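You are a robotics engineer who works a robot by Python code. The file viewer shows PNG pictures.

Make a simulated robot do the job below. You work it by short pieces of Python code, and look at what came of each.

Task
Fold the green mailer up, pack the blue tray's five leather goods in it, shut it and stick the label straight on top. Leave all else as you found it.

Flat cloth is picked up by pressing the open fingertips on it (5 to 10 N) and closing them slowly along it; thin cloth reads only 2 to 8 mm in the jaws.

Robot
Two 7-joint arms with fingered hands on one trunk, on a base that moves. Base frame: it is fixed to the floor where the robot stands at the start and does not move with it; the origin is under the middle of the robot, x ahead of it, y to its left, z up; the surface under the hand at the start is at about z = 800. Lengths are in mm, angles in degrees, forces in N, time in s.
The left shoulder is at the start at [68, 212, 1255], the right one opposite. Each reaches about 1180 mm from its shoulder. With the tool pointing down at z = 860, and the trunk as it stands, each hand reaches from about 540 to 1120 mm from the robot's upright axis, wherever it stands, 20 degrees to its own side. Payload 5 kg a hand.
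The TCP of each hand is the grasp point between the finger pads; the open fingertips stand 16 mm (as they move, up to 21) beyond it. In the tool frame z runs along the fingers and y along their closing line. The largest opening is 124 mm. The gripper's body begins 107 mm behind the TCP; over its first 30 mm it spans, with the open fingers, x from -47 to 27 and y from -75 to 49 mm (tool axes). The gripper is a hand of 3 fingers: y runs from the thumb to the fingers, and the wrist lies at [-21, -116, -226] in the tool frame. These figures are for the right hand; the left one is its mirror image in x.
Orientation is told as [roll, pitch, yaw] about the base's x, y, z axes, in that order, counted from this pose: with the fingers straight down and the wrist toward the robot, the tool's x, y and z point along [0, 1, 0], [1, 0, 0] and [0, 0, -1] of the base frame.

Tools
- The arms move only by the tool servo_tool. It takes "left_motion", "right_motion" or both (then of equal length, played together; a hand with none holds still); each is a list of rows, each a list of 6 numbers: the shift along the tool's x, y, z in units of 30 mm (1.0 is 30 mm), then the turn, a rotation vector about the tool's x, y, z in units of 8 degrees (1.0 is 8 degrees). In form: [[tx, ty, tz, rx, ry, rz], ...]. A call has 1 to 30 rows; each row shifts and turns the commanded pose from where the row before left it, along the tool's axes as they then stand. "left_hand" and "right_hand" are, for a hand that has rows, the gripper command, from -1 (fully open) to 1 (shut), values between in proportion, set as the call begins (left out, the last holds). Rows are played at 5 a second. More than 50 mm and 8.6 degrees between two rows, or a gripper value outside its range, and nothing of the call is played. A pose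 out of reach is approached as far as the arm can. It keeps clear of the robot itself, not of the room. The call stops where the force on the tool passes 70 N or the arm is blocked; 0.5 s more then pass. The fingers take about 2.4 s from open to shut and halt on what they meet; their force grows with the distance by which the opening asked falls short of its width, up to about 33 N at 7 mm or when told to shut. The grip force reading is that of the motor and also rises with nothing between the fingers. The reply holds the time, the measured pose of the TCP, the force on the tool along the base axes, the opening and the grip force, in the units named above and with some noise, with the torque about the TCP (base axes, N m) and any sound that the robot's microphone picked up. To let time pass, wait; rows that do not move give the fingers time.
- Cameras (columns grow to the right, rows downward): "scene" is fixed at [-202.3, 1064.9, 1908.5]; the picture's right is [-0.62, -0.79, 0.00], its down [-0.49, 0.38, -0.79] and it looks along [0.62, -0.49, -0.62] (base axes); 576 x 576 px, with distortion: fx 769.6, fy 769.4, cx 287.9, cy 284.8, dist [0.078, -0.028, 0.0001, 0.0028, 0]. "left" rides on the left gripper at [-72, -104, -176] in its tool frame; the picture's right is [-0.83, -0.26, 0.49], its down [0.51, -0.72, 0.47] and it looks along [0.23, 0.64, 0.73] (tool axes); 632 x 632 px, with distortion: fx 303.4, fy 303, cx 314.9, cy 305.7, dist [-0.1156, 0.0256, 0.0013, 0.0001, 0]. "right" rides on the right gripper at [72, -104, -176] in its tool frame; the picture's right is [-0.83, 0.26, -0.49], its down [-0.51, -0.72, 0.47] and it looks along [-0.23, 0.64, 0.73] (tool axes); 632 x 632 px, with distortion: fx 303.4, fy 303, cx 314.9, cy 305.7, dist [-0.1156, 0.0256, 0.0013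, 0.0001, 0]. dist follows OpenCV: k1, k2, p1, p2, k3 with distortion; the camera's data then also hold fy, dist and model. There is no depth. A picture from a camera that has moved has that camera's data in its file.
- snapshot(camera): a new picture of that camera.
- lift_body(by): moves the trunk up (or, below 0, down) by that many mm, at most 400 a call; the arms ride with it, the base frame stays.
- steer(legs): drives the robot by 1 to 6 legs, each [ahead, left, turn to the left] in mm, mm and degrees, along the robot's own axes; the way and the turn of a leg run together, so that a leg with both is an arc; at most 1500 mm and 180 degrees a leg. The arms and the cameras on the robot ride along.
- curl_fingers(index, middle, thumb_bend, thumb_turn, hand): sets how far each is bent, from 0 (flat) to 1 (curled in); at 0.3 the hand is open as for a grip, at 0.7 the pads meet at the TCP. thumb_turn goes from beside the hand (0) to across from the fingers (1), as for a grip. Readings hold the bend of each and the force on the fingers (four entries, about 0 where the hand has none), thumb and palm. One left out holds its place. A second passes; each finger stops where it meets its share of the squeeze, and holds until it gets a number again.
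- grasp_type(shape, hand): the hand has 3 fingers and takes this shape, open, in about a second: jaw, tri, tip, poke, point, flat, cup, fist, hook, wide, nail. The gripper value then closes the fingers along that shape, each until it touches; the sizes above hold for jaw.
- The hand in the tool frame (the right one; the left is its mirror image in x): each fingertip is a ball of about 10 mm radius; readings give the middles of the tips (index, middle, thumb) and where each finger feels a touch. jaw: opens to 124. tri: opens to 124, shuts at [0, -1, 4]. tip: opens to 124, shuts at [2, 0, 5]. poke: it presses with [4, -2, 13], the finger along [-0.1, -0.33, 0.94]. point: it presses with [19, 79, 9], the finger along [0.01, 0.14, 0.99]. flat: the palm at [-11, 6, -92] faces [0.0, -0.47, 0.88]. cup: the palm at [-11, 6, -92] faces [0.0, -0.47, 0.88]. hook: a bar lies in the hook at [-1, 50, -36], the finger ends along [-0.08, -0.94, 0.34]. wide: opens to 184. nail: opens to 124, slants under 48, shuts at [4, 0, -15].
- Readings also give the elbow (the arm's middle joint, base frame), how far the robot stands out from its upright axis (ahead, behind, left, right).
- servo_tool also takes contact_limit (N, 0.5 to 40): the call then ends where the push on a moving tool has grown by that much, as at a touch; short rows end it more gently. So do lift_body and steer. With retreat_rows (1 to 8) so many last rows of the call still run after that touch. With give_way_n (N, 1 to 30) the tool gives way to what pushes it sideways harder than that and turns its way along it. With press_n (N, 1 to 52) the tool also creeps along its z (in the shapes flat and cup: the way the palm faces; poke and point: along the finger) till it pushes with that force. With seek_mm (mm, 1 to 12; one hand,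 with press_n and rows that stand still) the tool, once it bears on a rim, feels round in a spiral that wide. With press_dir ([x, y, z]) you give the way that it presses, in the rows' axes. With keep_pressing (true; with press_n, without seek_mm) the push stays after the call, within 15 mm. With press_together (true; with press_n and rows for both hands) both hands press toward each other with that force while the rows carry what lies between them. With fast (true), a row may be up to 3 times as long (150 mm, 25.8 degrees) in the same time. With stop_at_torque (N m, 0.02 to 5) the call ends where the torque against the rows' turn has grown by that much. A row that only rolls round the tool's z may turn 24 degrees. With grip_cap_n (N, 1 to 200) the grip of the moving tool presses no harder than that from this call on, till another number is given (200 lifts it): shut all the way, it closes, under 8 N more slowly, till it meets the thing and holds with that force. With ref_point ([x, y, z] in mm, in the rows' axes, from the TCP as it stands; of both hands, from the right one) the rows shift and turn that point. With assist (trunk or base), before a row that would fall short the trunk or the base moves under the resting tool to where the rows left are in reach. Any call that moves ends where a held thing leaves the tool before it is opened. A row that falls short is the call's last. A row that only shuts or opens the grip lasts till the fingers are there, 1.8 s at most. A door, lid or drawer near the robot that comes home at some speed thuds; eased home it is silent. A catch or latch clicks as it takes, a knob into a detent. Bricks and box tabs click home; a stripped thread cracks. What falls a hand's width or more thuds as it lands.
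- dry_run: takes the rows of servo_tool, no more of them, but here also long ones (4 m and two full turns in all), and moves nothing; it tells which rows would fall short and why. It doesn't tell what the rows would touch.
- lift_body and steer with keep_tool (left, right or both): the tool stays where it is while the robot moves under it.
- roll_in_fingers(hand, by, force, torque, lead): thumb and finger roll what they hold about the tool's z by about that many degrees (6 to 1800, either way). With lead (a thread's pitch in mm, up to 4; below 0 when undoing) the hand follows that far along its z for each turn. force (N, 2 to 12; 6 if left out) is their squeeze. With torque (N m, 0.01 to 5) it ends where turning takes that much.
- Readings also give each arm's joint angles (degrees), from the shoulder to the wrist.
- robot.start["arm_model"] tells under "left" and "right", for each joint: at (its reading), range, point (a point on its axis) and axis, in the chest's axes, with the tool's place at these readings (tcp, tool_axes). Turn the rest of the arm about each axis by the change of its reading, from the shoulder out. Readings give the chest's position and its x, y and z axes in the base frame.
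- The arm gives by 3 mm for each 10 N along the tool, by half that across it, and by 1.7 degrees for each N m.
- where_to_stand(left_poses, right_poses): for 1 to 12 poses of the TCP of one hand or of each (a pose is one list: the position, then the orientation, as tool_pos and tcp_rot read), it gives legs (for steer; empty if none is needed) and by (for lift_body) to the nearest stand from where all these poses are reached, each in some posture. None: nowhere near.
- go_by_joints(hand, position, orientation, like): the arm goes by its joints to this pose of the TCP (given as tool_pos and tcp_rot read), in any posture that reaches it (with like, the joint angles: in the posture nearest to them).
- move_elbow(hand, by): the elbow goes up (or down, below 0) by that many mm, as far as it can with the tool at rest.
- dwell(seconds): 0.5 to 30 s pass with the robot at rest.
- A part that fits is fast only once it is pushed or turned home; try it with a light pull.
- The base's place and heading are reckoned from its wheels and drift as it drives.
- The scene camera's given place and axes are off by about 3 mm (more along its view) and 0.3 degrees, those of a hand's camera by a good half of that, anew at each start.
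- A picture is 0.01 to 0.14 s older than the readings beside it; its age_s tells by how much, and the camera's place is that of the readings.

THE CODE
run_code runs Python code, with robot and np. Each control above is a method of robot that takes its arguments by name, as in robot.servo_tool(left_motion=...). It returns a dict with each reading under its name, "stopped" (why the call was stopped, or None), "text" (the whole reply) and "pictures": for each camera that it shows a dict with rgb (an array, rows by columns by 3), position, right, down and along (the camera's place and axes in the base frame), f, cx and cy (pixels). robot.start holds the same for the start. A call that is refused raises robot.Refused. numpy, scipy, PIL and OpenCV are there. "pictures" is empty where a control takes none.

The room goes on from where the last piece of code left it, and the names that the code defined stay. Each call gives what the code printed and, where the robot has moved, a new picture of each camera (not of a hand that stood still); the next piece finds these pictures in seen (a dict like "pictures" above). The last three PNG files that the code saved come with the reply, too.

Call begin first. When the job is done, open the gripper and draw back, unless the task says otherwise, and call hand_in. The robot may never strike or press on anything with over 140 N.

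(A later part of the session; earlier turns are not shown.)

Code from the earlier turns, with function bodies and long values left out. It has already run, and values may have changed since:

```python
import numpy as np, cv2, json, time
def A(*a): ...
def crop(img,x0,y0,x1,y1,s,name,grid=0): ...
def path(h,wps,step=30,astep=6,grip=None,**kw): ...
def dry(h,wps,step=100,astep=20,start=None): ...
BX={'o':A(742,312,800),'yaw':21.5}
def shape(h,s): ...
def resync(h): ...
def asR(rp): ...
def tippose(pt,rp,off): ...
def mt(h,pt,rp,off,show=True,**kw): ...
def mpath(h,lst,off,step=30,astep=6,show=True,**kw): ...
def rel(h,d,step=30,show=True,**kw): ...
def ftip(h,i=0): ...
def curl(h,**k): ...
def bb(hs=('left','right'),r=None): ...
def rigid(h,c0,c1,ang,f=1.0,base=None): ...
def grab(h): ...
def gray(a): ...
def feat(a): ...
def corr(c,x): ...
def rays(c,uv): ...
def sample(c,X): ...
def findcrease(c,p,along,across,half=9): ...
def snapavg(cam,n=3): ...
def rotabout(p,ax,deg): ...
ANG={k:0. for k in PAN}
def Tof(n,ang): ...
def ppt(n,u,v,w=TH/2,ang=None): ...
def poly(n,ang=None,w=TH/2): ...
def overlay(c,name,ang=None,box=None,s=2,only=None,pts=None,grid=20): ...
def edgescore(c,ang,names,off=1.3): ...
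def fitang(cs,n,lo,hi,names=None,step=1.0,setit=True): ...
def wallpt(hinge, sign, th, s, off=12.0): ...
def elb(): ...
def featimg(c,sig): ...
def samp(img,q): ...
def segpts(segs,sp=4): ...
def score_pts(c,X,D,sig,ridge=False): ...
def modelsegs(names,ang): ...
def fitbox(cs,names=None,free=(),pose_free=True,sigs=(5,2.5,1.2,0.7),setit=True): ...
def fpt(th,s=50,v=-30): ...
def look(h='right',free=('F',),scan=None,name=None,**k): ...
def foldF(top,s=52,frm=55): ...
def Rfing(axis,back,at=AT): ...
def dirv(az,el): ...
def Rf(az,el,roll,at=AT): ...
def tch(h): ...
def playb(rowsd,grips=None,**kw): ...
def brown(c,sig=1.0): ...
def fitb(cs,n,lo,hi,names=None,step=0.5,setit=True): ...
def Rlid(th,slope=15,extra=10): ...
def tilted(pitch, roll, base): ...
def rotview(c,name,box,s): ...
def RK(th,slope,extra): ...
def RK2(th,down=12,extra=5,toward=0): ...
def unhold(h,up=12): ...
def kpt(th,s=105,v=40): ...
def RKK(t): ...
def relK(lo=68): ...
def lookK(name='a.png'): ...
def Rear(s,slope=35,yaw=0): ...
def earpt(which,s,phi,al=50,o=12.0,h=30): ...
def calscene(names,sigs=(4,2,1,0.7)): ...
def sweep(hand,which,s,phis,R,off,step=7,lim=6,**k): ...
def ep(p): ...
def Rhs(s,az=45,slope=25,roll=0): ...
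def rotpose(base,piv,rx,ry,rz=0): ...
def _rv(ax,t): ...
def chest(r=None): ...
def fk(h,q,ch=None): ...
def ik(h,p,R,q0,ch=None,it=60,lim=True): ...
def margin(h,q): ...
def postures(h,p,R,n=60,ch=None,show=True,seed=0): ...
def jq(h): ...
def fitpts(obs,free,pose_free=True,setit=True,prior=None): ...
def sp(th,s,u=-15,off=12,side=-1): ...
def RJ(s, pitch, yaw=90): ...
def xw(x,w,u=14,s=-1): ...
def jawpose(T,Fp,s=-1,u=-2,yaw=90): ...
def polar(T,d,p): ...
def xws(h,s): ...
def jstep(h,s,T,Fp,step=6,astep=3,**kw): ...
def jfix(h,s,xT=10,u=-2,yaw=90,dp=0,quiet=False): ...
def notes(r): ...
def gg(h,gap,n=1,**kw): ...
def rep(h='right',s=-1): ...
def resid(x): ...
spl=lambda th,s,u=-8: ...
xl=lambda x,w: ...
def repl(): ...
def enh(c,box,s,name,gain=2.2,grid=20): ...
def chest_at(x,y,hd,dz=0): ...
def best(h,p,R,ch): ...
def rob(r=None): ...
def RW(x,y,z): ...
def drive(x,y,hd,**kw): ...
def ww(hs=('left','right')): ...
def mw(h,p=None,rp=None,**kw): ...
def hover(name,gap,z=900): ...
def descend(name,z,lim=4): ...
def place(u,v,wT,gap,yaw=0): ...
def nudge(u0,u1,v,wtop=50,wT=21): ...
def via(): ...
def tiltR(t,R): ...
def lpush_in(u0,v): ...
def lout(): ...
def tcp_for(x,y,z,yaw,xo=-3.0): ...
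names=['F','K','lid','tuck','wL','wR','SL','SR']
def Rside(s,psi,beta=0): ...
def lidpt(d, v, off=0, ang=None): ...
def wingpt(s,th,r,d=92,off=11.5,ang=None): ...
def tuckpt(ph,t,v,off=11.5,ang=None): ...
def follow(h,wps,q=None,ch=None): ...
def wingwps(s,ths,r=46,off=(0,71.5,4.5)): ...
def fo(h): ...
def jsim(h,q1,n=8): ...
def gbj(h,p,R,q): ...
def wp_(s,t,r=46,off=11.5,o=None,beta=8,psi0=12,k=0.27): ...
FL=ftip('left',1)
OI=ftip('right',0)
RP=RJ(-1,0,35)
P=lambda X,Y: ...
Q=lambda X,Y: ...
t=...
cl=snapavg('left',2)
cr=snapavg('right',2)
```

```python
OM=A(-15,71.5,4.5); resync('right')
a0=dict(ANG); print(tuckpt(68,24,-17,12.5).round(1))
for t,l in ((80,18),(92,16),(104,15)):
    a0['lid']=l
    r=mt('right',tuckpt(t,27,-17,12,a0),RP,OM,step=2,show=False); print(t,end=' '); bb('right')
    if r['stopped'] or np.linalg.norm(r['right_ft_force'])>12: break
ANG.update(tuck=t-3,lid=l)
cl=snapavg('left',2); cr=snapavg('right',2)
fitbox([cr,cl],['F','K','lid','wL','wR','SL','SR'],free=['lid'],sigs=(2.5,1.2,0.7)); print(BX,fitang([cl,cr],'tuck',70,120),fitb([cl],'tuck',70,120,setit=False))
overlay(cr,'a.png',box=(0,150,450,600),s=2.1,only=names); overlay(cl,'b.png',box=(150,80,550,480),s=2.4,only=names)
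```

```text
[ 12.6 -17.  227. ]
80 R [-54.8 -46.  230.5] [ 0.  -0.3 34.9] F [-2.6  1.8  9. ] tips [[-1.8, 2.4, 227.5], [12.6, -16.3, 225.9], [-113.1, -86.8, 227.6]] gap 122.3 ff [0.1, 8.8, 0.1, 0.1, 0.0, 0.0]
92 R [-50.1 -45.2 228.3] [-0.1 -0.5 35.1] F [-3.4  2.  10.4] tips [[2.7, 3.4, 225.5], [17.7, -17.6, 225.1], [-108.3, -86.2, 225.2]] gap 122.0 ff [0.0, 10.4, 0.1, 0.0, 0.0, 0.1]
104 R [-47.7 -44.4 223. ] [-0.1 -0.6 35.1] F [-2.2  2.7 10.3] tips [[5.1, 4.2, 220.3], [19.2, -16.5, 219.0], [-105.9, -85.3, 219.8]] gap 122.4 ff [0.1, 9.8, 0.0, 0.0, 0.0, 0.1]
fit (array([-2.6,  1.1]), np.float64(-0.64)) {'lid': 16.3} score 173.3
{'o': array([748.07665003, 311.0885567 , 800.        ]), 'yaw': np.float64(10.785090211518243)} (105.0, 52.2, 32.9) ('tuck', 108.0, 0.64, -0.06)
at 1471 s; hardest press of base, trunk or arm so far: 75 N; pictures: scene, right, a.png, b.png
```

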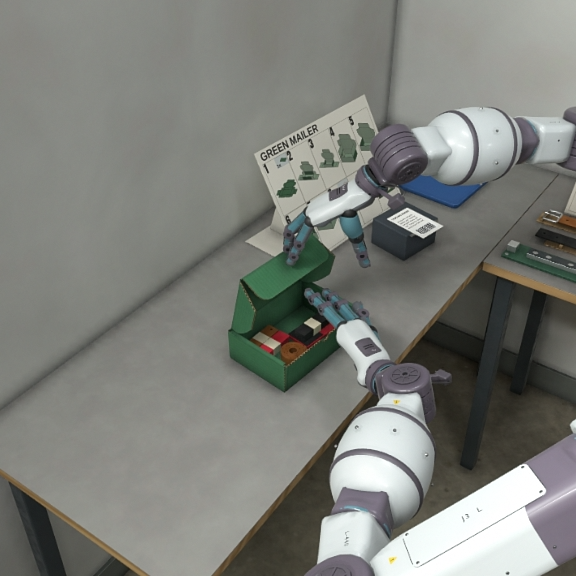

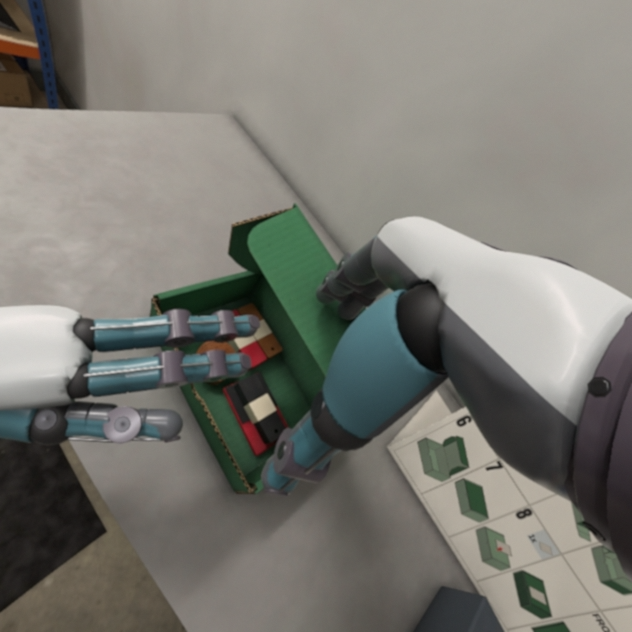

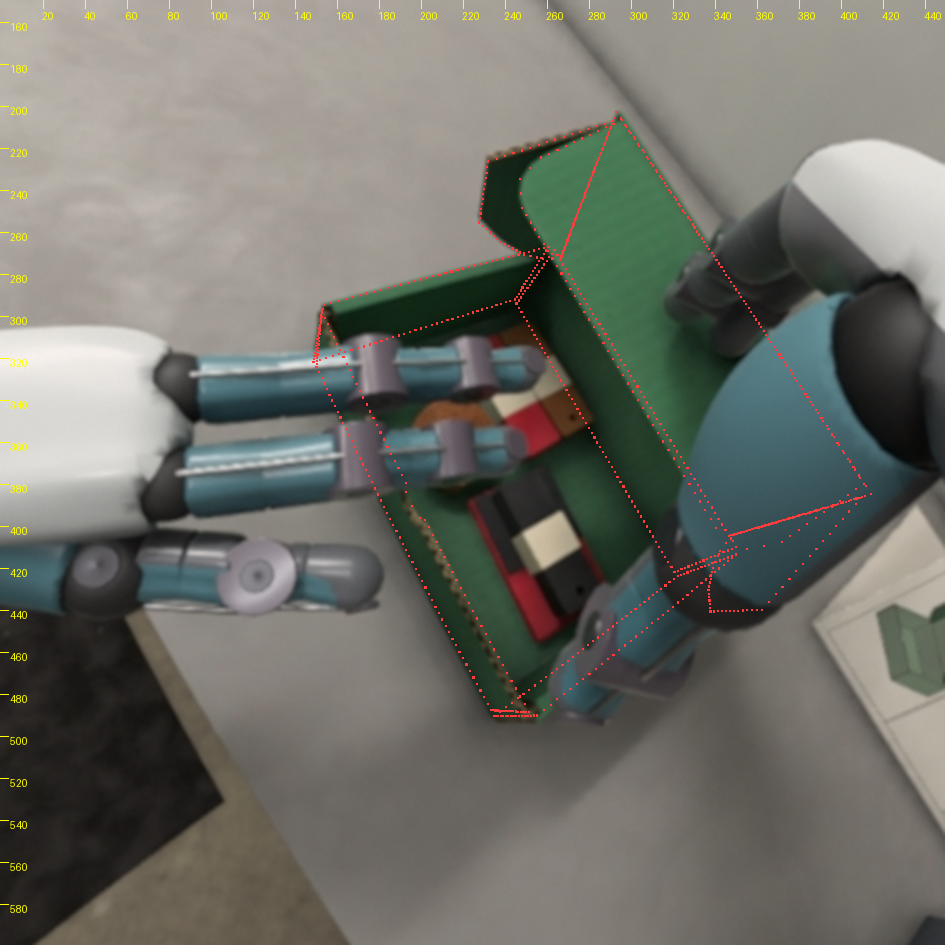

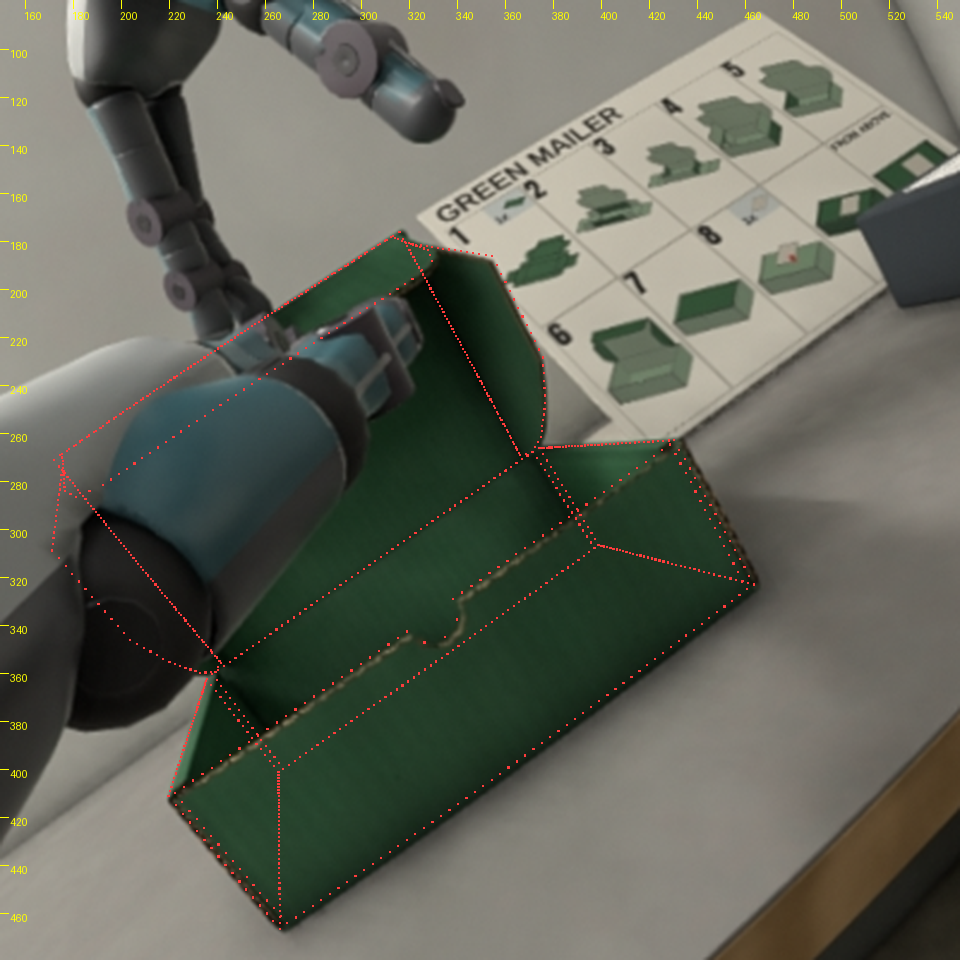

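```python
a0=dict(ANG)
pts_=[]
for t,l in ((90,15),(75,13),(60,11)):
    a0['lid']=l; pts_.append((tuckpt(t,27,-17,13,a0),RP))
mpath('right',pts_,OM,step=3); rel('right',(10,0,35),step=10)
RS=RJ(1,0,20)
dry('left',[tippose(p,R_,FL) for p,R_ in [((-100,10,130),RJ(1,15,20)),((-105,0,40),RS)]])
mpath('left',[((-100,10,130),RJ(1,15,20)),((-105,0,40),RS)],FL,step=15,astep=4); ww('left')
ANG.update(tuck=68,lid=5)
cl=snapavg('left',2); cr=snapavg('right',2)
print(fitang([cl,cr],'lid',-5,20,names=['lid','wL','wR']),fitang([cl,cr],'tuck',50,90))
fitbox([cr,cl],names,free=['lid','tuck','wL','wR'],sigs=(2.5,1.2,0.7)); print(BX)
overlay(cr,'a.png',box=(0,150,450,600),s=2.1,only=names); overlay(cl,'b.png',box=(50,0,550,500),s=1.9,only=names)
```

```text
R [-27.7 -46.8 241.3] [ 0.   0.8 34.8] F [-0.   0.5  2.2] tips [[25.2, 1.5, 236.9], [39.2, -19.3, 235.5], [-86.2, -87.6, 239.8]] gap 122.1 ff [0.0, 1.0, 0.1, 0.0, 0.0, 0.0]
  (resync right 5.2 1.0 )
R [-16.5 -44.5 274.9] [ 0.   1.  34.8] F [ 0.2 -0.1 -0.4] tips [[36.5, 3.8, 270.3], [50.4, -17.0, 268.9], [-74.9, -85.2, 273.6]] gap 122.1 ff [0.0, 0.0, 0.0, 0.0, 0.0, 0.0]
3 rows: every row is in reach
left fingertips at the last pose, as now bent (base frame): [[627.0, 263.0, 847.0], [645.0, 292.0, 841.0], [574.0, 237.0, 876.0]]
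L [-232.    31.6   18.4] [ -0.4   0.5 -19.8] F [-0.2  0.2 -0.1] tips [[-126.2, -23.1, 47.6], [-102.9, 1.6, 41.4], [-183.9, -39.5, 76.8]] gap 118.8 ff [0.1, 0.0, 0.0, 0.0, 0.0, 0.0]
L [514.3, 298.7, 818.4] [-0.4, 0.5, -9.0] F [-0.2, 0.2, -0.1] gap 118.8 ff [0.1, 0.0, 0.0] elbow [187.5, 719.9, 1091.8] j [86, 50, -88, 128, 30, -67, 64]
(7.0, 167.5, 101.0) (71.0, 45.5, 11.7)
fit (array([ 1.6, -2.1]), np.float64(0.49)) {'lid': 6.4, 'tuck': 70.3, 'wL': 75.5, 'wR': 76.2} score 234.2
{'o': array([750.04507299, 309.36587562, 800.        ]), 'yaw': np.float64(11.27853777718191)}
at 1478 s; hardest press of base, trunk or arm so far: 75 N; pictures: scene, right, left, a.png, b.png
```

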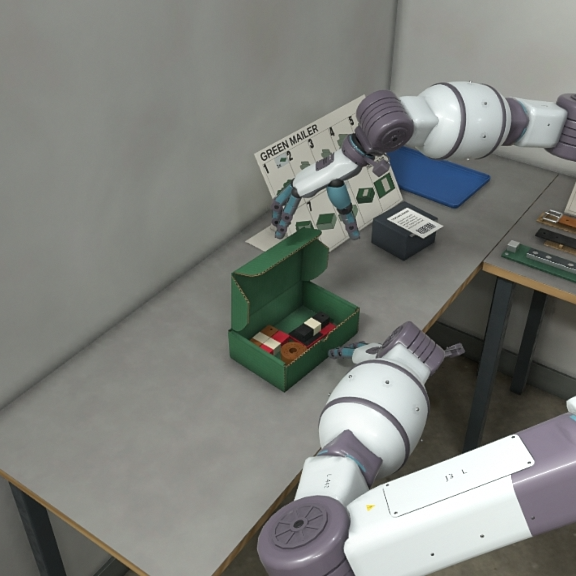

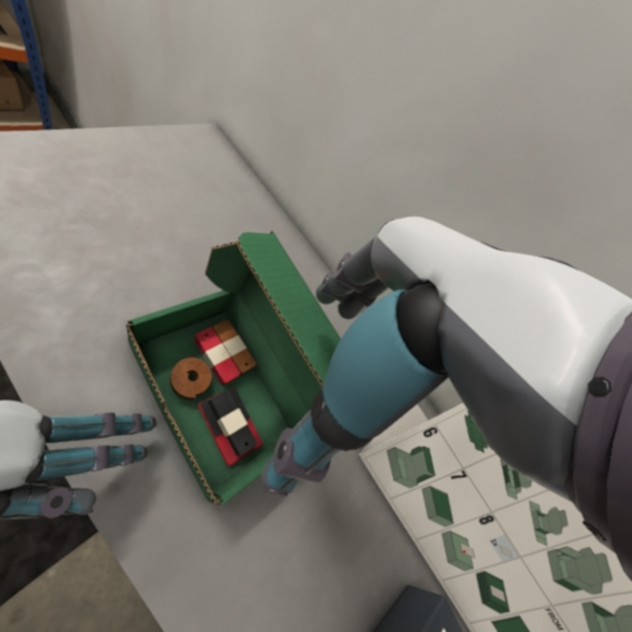

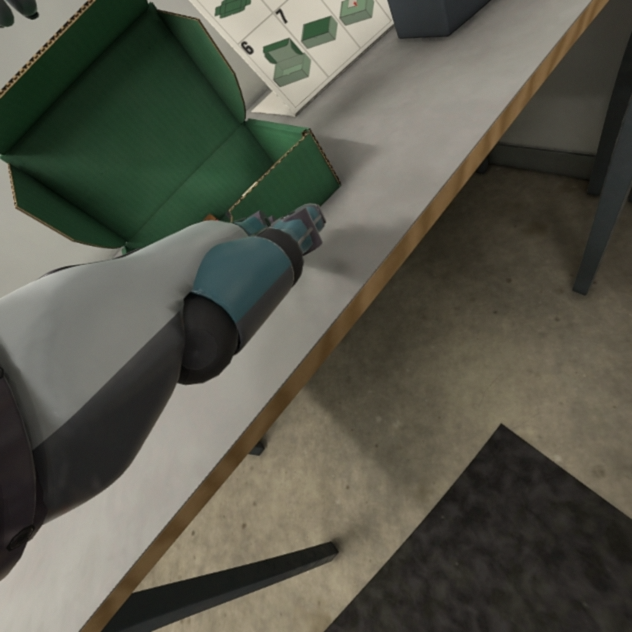

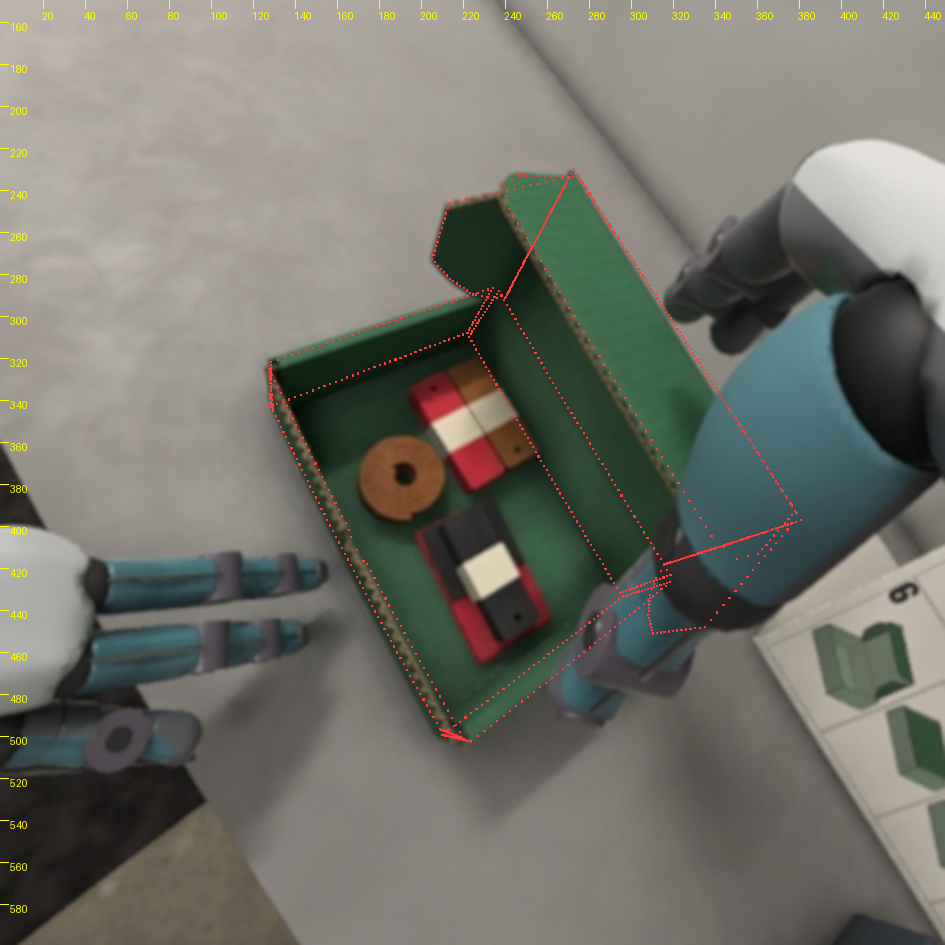

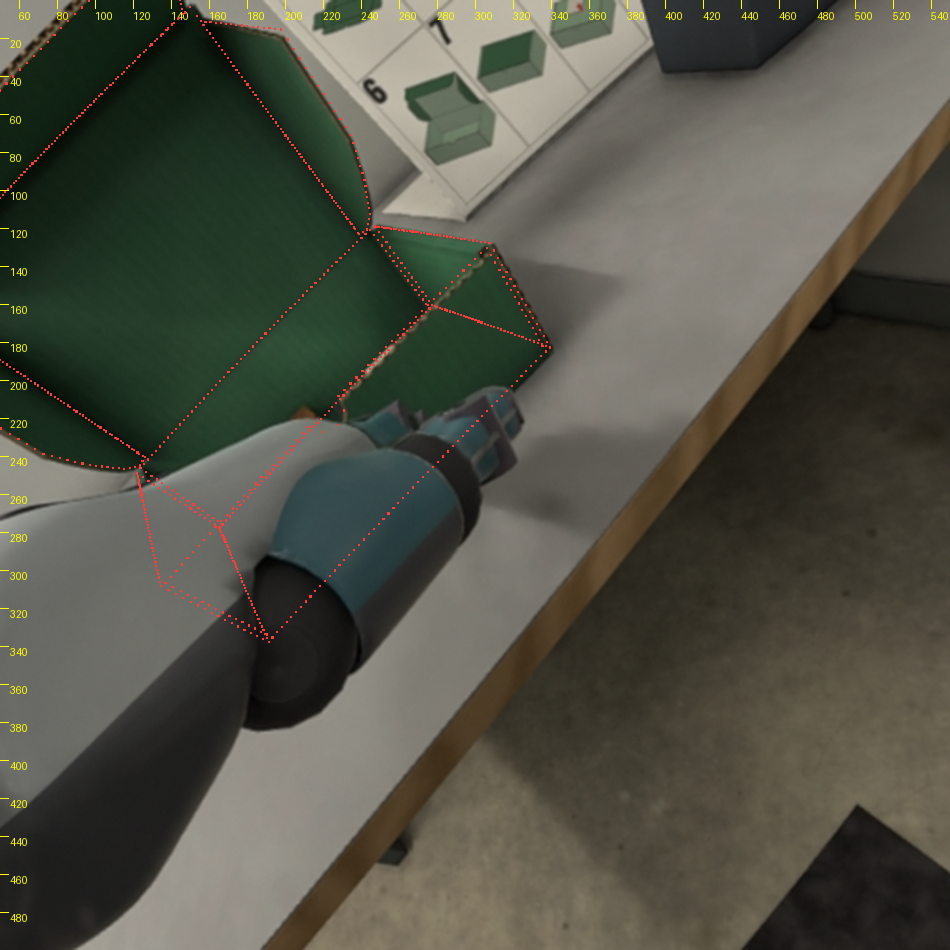

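```python
mt('left',(-90.5,0,35),RS,FL,step=4)
RP2=RJ(-1,0,15); OF=fo('right')
def lp(l,d=126,v=0,off=12.5):
    a=dict(ANG); a['lid']=l; return lidpt(d,v,off,a)
mpath('right',[(lp(6,off=32)+A(0,0,70),RP2),(lp(6,off=28),RP2)],OF,step=12,astep=4)
for l in (8,18,28,38,46):
    r=mt('right',lp(l),RP2,OF,step=4,show=False); print(l,end=' '); bb('right')
    if r['stopped'] or np.linalg.norm(r['right_ft_force'])>7: break
bb('left'); ANG['lid']=l
cl=snapavg('left',2); cr=snapavg('right',2); cs_=snapavg('scene',2)
fitbox([cr,cl],names,free=['lid','tuck','wL','wR'],sigs=(2.5,1.2,0.7)); print(BX)
overlay(cr,'a.png',box=(0,150,450,600),s=2.1,only=names); overlay(cl,'b.png',box=(0,0,400,400),s=2.3,only=names); crop(cs_,210,240,380,400,5.5,'c.png')
```

```text
L [-218.    30.8   12.9] [ -0.4   0.5 -19.9] F [ 0.5 -0.3  0.1] tips [[-112.3, -24.0, 42.1], [-90.2, 0.5, 34.0], [-170.1, -40.4, 71.3]] gap 118.8 ff [0.0, 0.0, 0.0, 0.0, 0.0, 0.0]
R [ 31.4 -17.3 204.3] [ 0.1  0.1 14.9] F [-0.5 -0.4  0.4] tips [[98.5, 10.1, 199.8], [103.7, -14.0, 198.3], [-37.4, -35.8, 201.9]] gap 122.1 ff [0.0, 0.0, 0.0, 0.0, 0.1, 0.0]
8 R [ 12.  -16.8 204.1] [ 0.1  0.1 14.9] F [ 2.4 -0.2  0.2] tips [[77.9, 9.7, 200.3], [84.4, -13.5, 198.1], [-56.8, -35.3, 201.7]] gap 121.1 ff [0.5, 0.0, 0.0, 0.0, 0.1, 0.0]
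18 R [-10.8 -17.3 202.1] [ 0.1  0.  14.9] F [1.5 0.2 0.1] tips [[45.4, 6.3, 195.5], [61.5, -13.9, 196.3], [-79.6, -35.7, 199.6]] gap 121.1 ff [0.8, 0.0, 0.0, 0.0, 0.0, 0.0]
28 R [-30.3 -17.1 199.8] [ 0.3 -0.6 14.6] F [4.5 0.8 3.2] tips [[28.2, 7.2, 195.3], [42.2, -14.1, 194.7], [-99.1, -35.1, 196.6]] gap 121.2 ff [4.8, 0.0, 0.0, 0.0, 0.1, 0.1]
  !! off under load right 8.1 1.8 14.2
38 R [-48.5 -15.5 193.3] [ 0.4 -1.7 14.4] F [ 8.  -1.1 11.7] tips [[14.8, 9.0, 190.8], [24.0, -12.7, 189.5], [-117.3, -33.3, 188.7]] gap 116.9 ff [12.5, 0.0, 0.0, 0.1, 0.0, 0.1]
L [-220.1   29.7   11.5] [ -0.4   0.8 -20. ] F [-8.   1.9 -0.5] tips [[-114.3, -25.4, 40.1], [-93.8, 0.1, 30.5], [-172.0, -41.7, 69.5]] gap 118.8 ff [0.1, 8.2, 0.0, 0.0, 0.0, 0.0]
fit (array([ 5.3, -1. ]), np.float64(0.45)) {'lid': 34.4, 'tuck': 81.4, 'wL': 75.2, 'wR': 79.7} score 119.3
{'o': array([755.48822373, 309.40767986, 800.        ]), 'yaw': np.float64(11.730504568291787)}
at 1490 s; hardest press of base, trunk or arm so far: 75 N; pictures: scene, right, left, a.png, b.png, c.png
```

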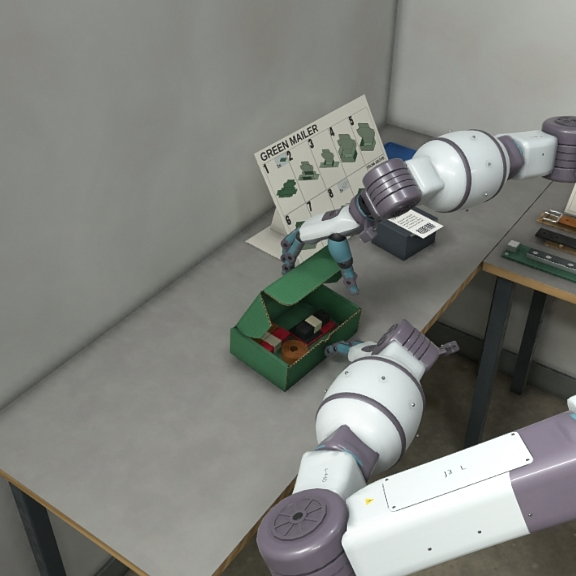

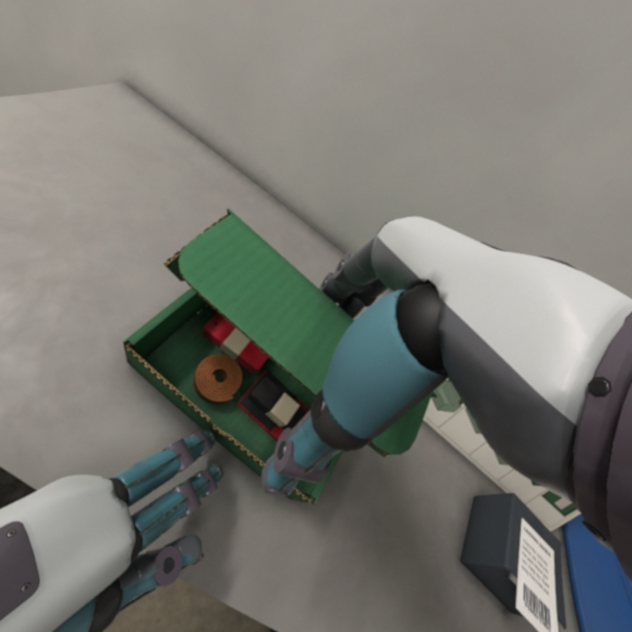

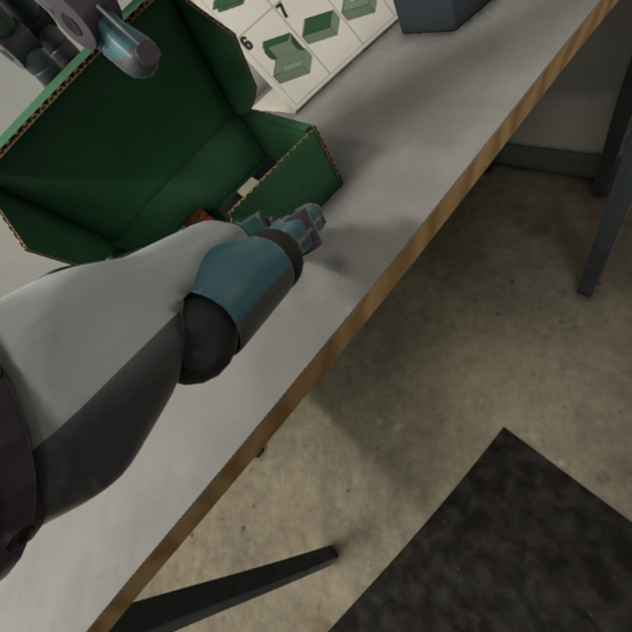

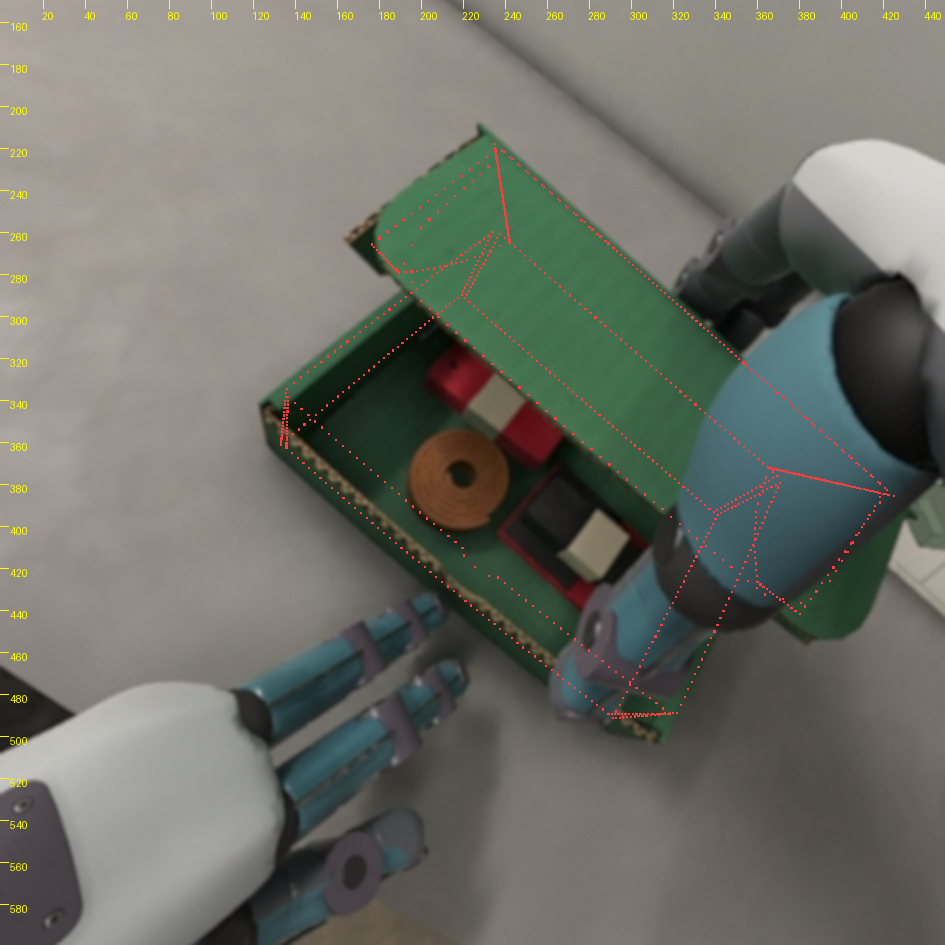

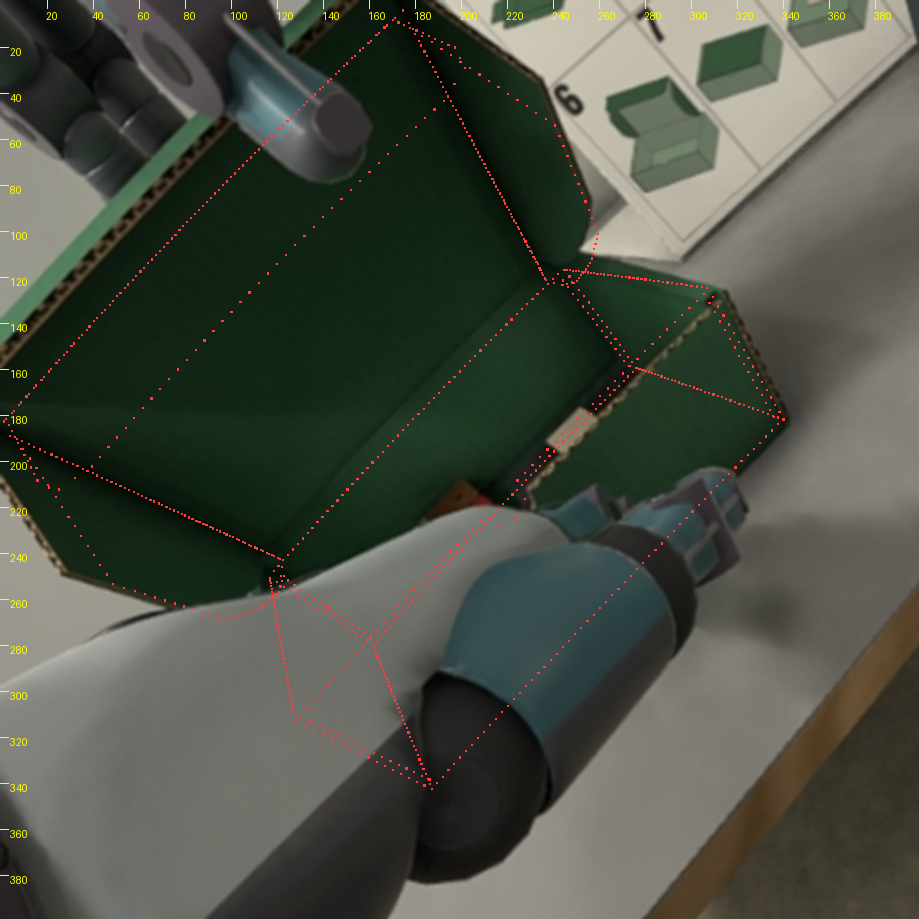

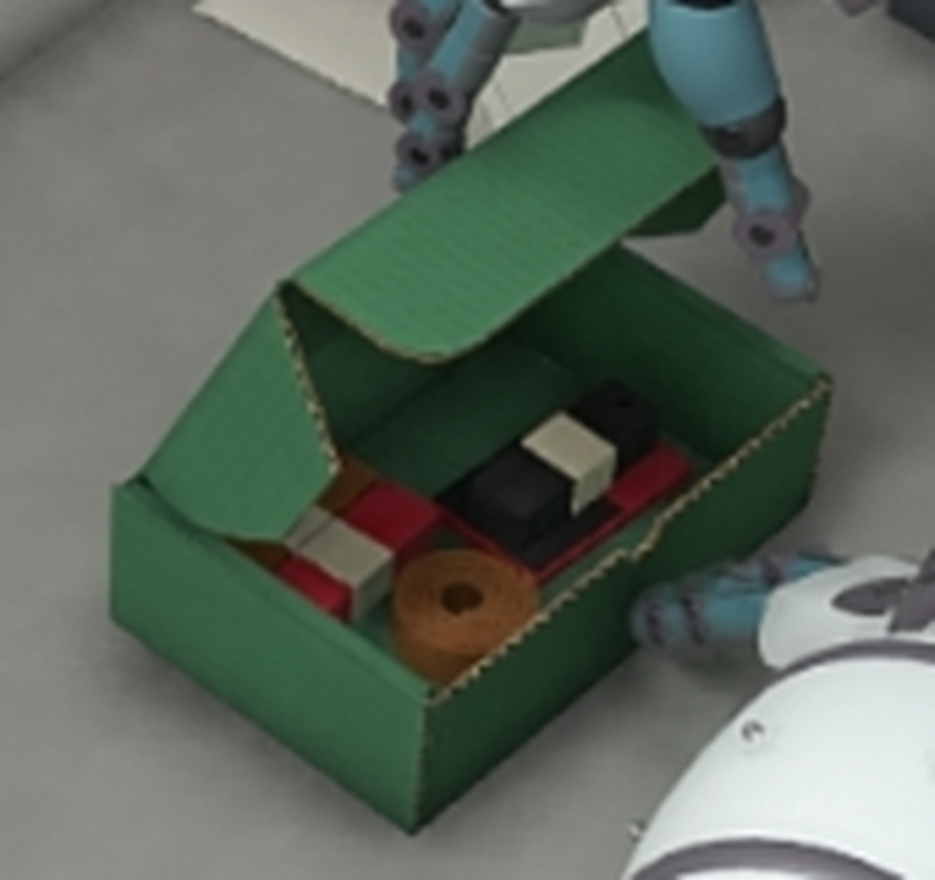

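```python
BX['o']=A(750.0,309.4,800); BX['yaw']=11.3; ANG.update(tuck=70,wL=74,wR=74)
resync('right')
mpath('right',[(lp(28),RP2),(lp(15),RP2),(lp(5,off=25),RP2)],OF,step=5)
mpath('right',[(lp(5,off=30)+A(0,0,95),RP2)],OF,step=15); 
resync('left'); rel('left',(-25,0,5),step=8)
cl=snapavg('left',2); cr=snapavg('right',2)
print(fitang([cl,cr],'lid',0,35,names=['lid','wL','wR','tuck']))
fitbox([cr,cl],names,free=['lid','tuck','wL','wR','F','K'],sigs=(2.5,1.2,0.7)); print(BX)
overlay(cr,'a.png',box=(0,150,450,600),s=2.1,only=names); overlay(cl,'b.png',box=(0,0,400,400),s=2.3,only=names)
```

```text
(resync right 8.9 1.8 )
R [ 27.2 -15.2 194.3] [-0.2  1.7 15.5] F [-0.1 -0.4  1.2] tips [[93.0, 11.8, 188.3], [99.4, -11.2, 186.5], [-41.4, -34.4, 193.9]] gap 119.0 ff [0.0, 0.1, 0.0, 0.0, 0.0, 0.0]
R [ 35.5 -16.3 298.3] [ 0.1 -0.1 15.1] F [-0.5  0.2 -0.1] tips [[101.5, 10.4, 294.5], [107.9, -12.7, 292.6], [-33.2, -34.9, 295.7]] gap 119.0 ff [0.0, 0.1, 0.0, 0.0, 0.0, 0.1]
L [-242.1   30.7   17.7] [ -0.4   0.5 -19.8] F [0.6 0.5 0.2] tips [[-136.3, -23.9, 46.9], [-118.0, 2.3, 35.0], [-194.0, -40.3, 76.1]] gap 118.8 ff [0.1, 0.1, 0.0, 0.0, 0.0, 0.0]
(16.0, 199.8, 96.5)
fit (array([ 5.3, -2.1]), np.float64(0.22)) {'lid': 21.2, 'tuck': 64.7, 'wL': 76.1, 'wR': 78.0, 'F': 90.8, 'K': 84.8} score 265.7
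{'o': array([755.62477973, 308.34046148, 800.        ]), 'yaw': np.float64(11.524719688692144)}
at 1499 s; hardest press of base, trunk or arm so far: 75 N; pictures: scene, right, left, a.png, b.png
```

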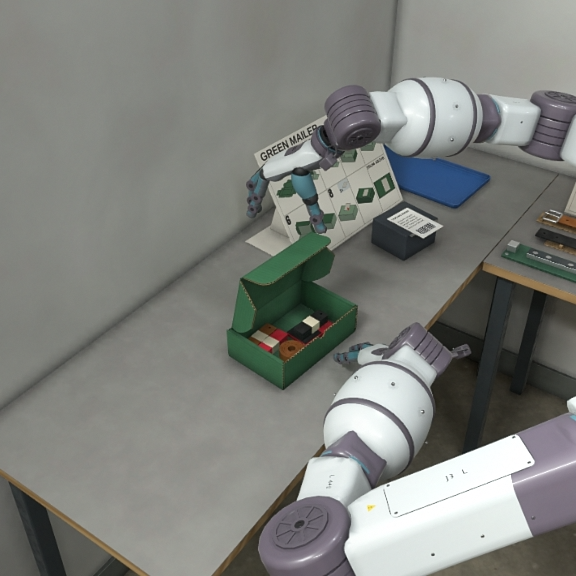

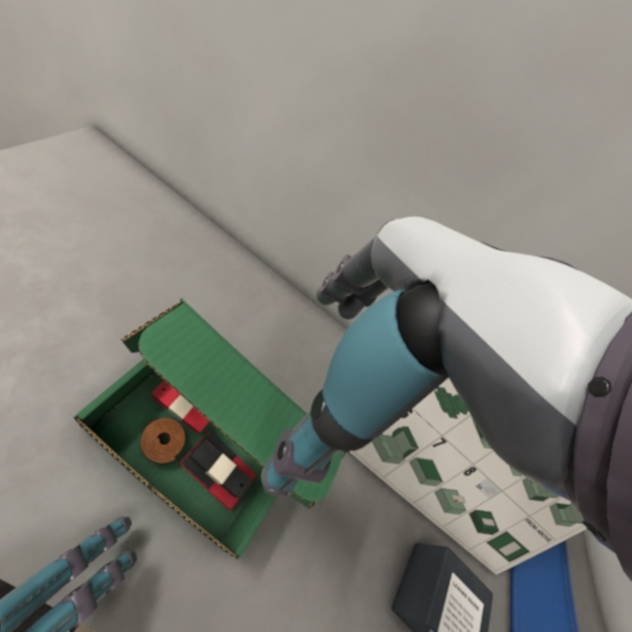

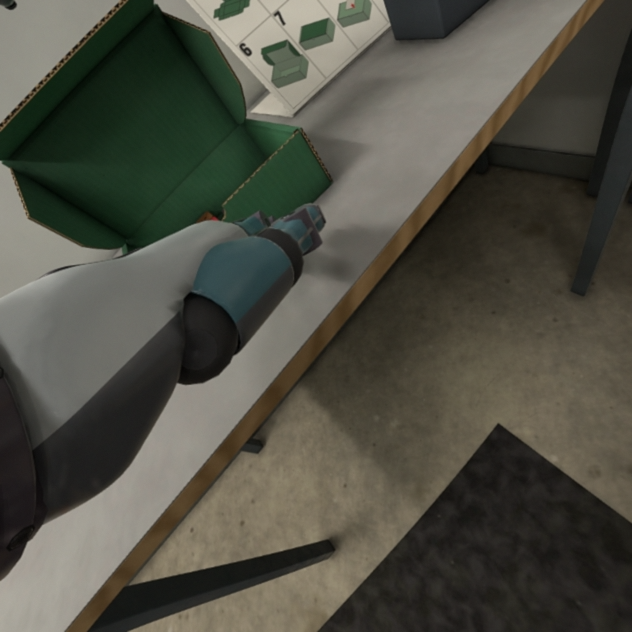

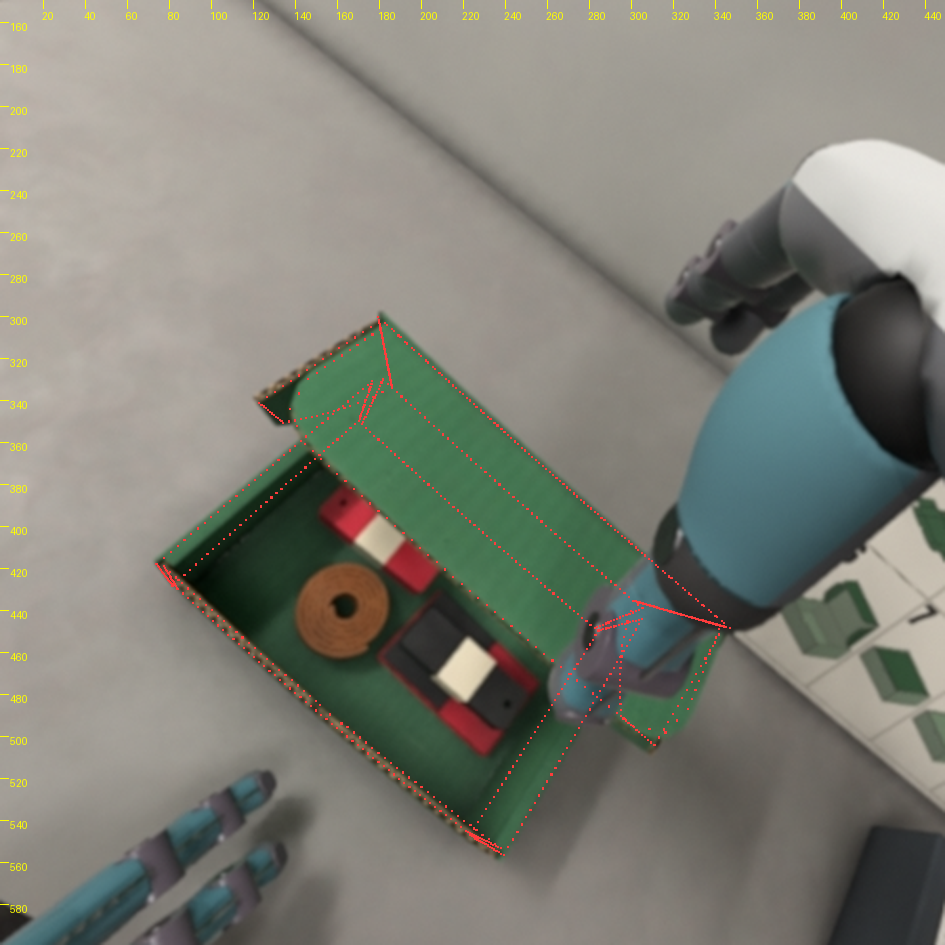

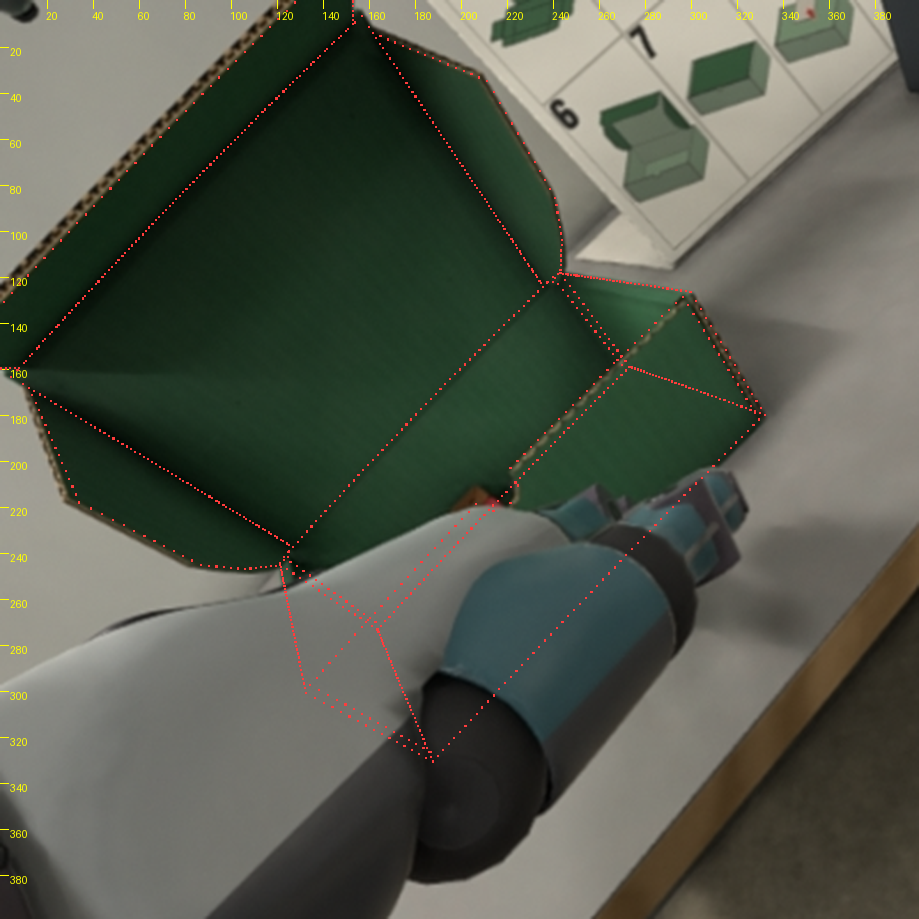

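```python
mpath('left',[((-130,60,130),RJ(1,0,15))],FL,step=20)
shape('left','jaw'); resync('left'); gg('left',120,n=3)
IL_=ftip('left',0); IR_=ftip('right',0); print(IL_,IR_)
def wg(s,l,av,d=114,r=22):
    a=dict(ANG); a['lid']=l; p=wingpt(s,90,r,d=d,off=0,ang=a); p[1]=s*av; return p
RWL,RWR=Rside(1,10,62),Rside(-1,10,62)
l0=ANG['lid']; print(wg(1,l0,118).round(),wg(1,68,118).round())
wl=[tippose((-40,190,200),Rside(1,10,80),IL_),tippose(wg(1,l0,150),RWL,IL_)]
wr=[tippose((60,-150,300),Rside(-1,10,80),IR_),tippose(wg(-1,l0,165)+A(0,0,40),RWR,IR_),tippose(wg(-1,l0,150),RWR,IR_)]
dry('left',wl+[tippose(wg(1,l,112),RWL,IL_) for l in (l0,45,68)],step=60); dry('right',wr+[tippose(wg(-1,l,112),RWR,IR_) for l in (l0,45,68)],step=60)
path('left',wl,step=20,astep=5,quiet=True); path('right',wr,step=20,astep=5,quiet=True); bb(); ww()
cl=snapavg('left',3); cr=snapavg('right',3)
fitbox([cr,cl],names,free=['lid','tuck','wL','wR','F','K'],sigs=(2.5,1.2,0.7)); print(BX)
overlay(cr,'a.png',box=(0,132,500,632),s=1.9,only=names); overlay(cl,'b.png',box=(132,132,632,632),s=1.9,only=names)
```

```text
L [-261.    79.8  106.6] [ -0.2   0.1 -15. ] F [-0.1  0.5  0.6] tips [[-151.3, 34.1, 136.5], [-137.3, 62.0, 122.7], [-207.7, 12.9, 165.3]] gap 118.8 ff [0.1, 0.1, 0.0, 0.0, 0.0, 0.1]
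[-7.2 69.3  4.4] [ 8.5 70.7  3.9]
[ 29. 118. 175.] [-29. 118. 104.]
9 rows: every row is in reach
left fingertips at the last pose, as now bent (base frame): [[705.0, 411.0, 905.0], [698.0, 430.0, 893.0], [572.0, 367.0, 902.0]]
9 rows: every row is in reach
right fingertips at the last pose, as now bent (base frame): [[750.0, 192.0, 904.0], [751.0, 171.0, 892.0], [607.0, 180.0, 902.0]]
L [-38.7 144.7 174.4] [-28.1  -0.2  10.1] F [ 0.5 -0.2 -0.3] tips [[31.0, 148.5, 174.2], [28.6, 167.9, 164.0], [-108.4, 131.2, 171.2]] gap 120.2 ff [0.0, 0.1, 0.0, 0.0, 0.1, 0.0]
R [ -40.7 -147.5  175. ] [27.8 -0.2 -9.9] F [ 0.3 -0.4 -0.2] tips [[30.5, -150.5, 175.8], [27.2, -170.4, 162.9], [-110.7, -134.1, 172.5]] gap 119.0 ff [0.1, 0.1, 0.0, 0.0, 0.0, 0.0]
L [688.8, 442.4, 974.4] [-28.1, -0.2, 21.6] F [0.5, -0.1, -0.3] gap 120.2 ff [0.0, 0.1, 0.1] elbow [157.1, 752.2, 1149.7] j [92, 56, -72, 110, 54, -53, 75]
R [745.2, 155.7, 975.0] [27.8, -0.2, 1.6] F [0.4, -0.3, -0.2] gap 119.0 ff [0.1, 0.1, 0.0] elbow [467.4, -380.4, 1133.3] j [89, 55, -70, 116, 45, -61, 87]
fit (array([-2.4,  2.4]), np.float64(-0.66)) {'lid': 16.6, 'tuck': 64.9, 'wL': 80.8, 'wR': 76.7, 'F': 92.9, 'K': 88.2} score 278.2
{'o': array([752.76799511, 310.21273354, 800.        ]), 'yaw': np.float64(10.867491531307504)}
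at 1510 s; hardest press of base, trunk or arm so far: 75 N; pictures: scene, right, left, a.png, b.png
```

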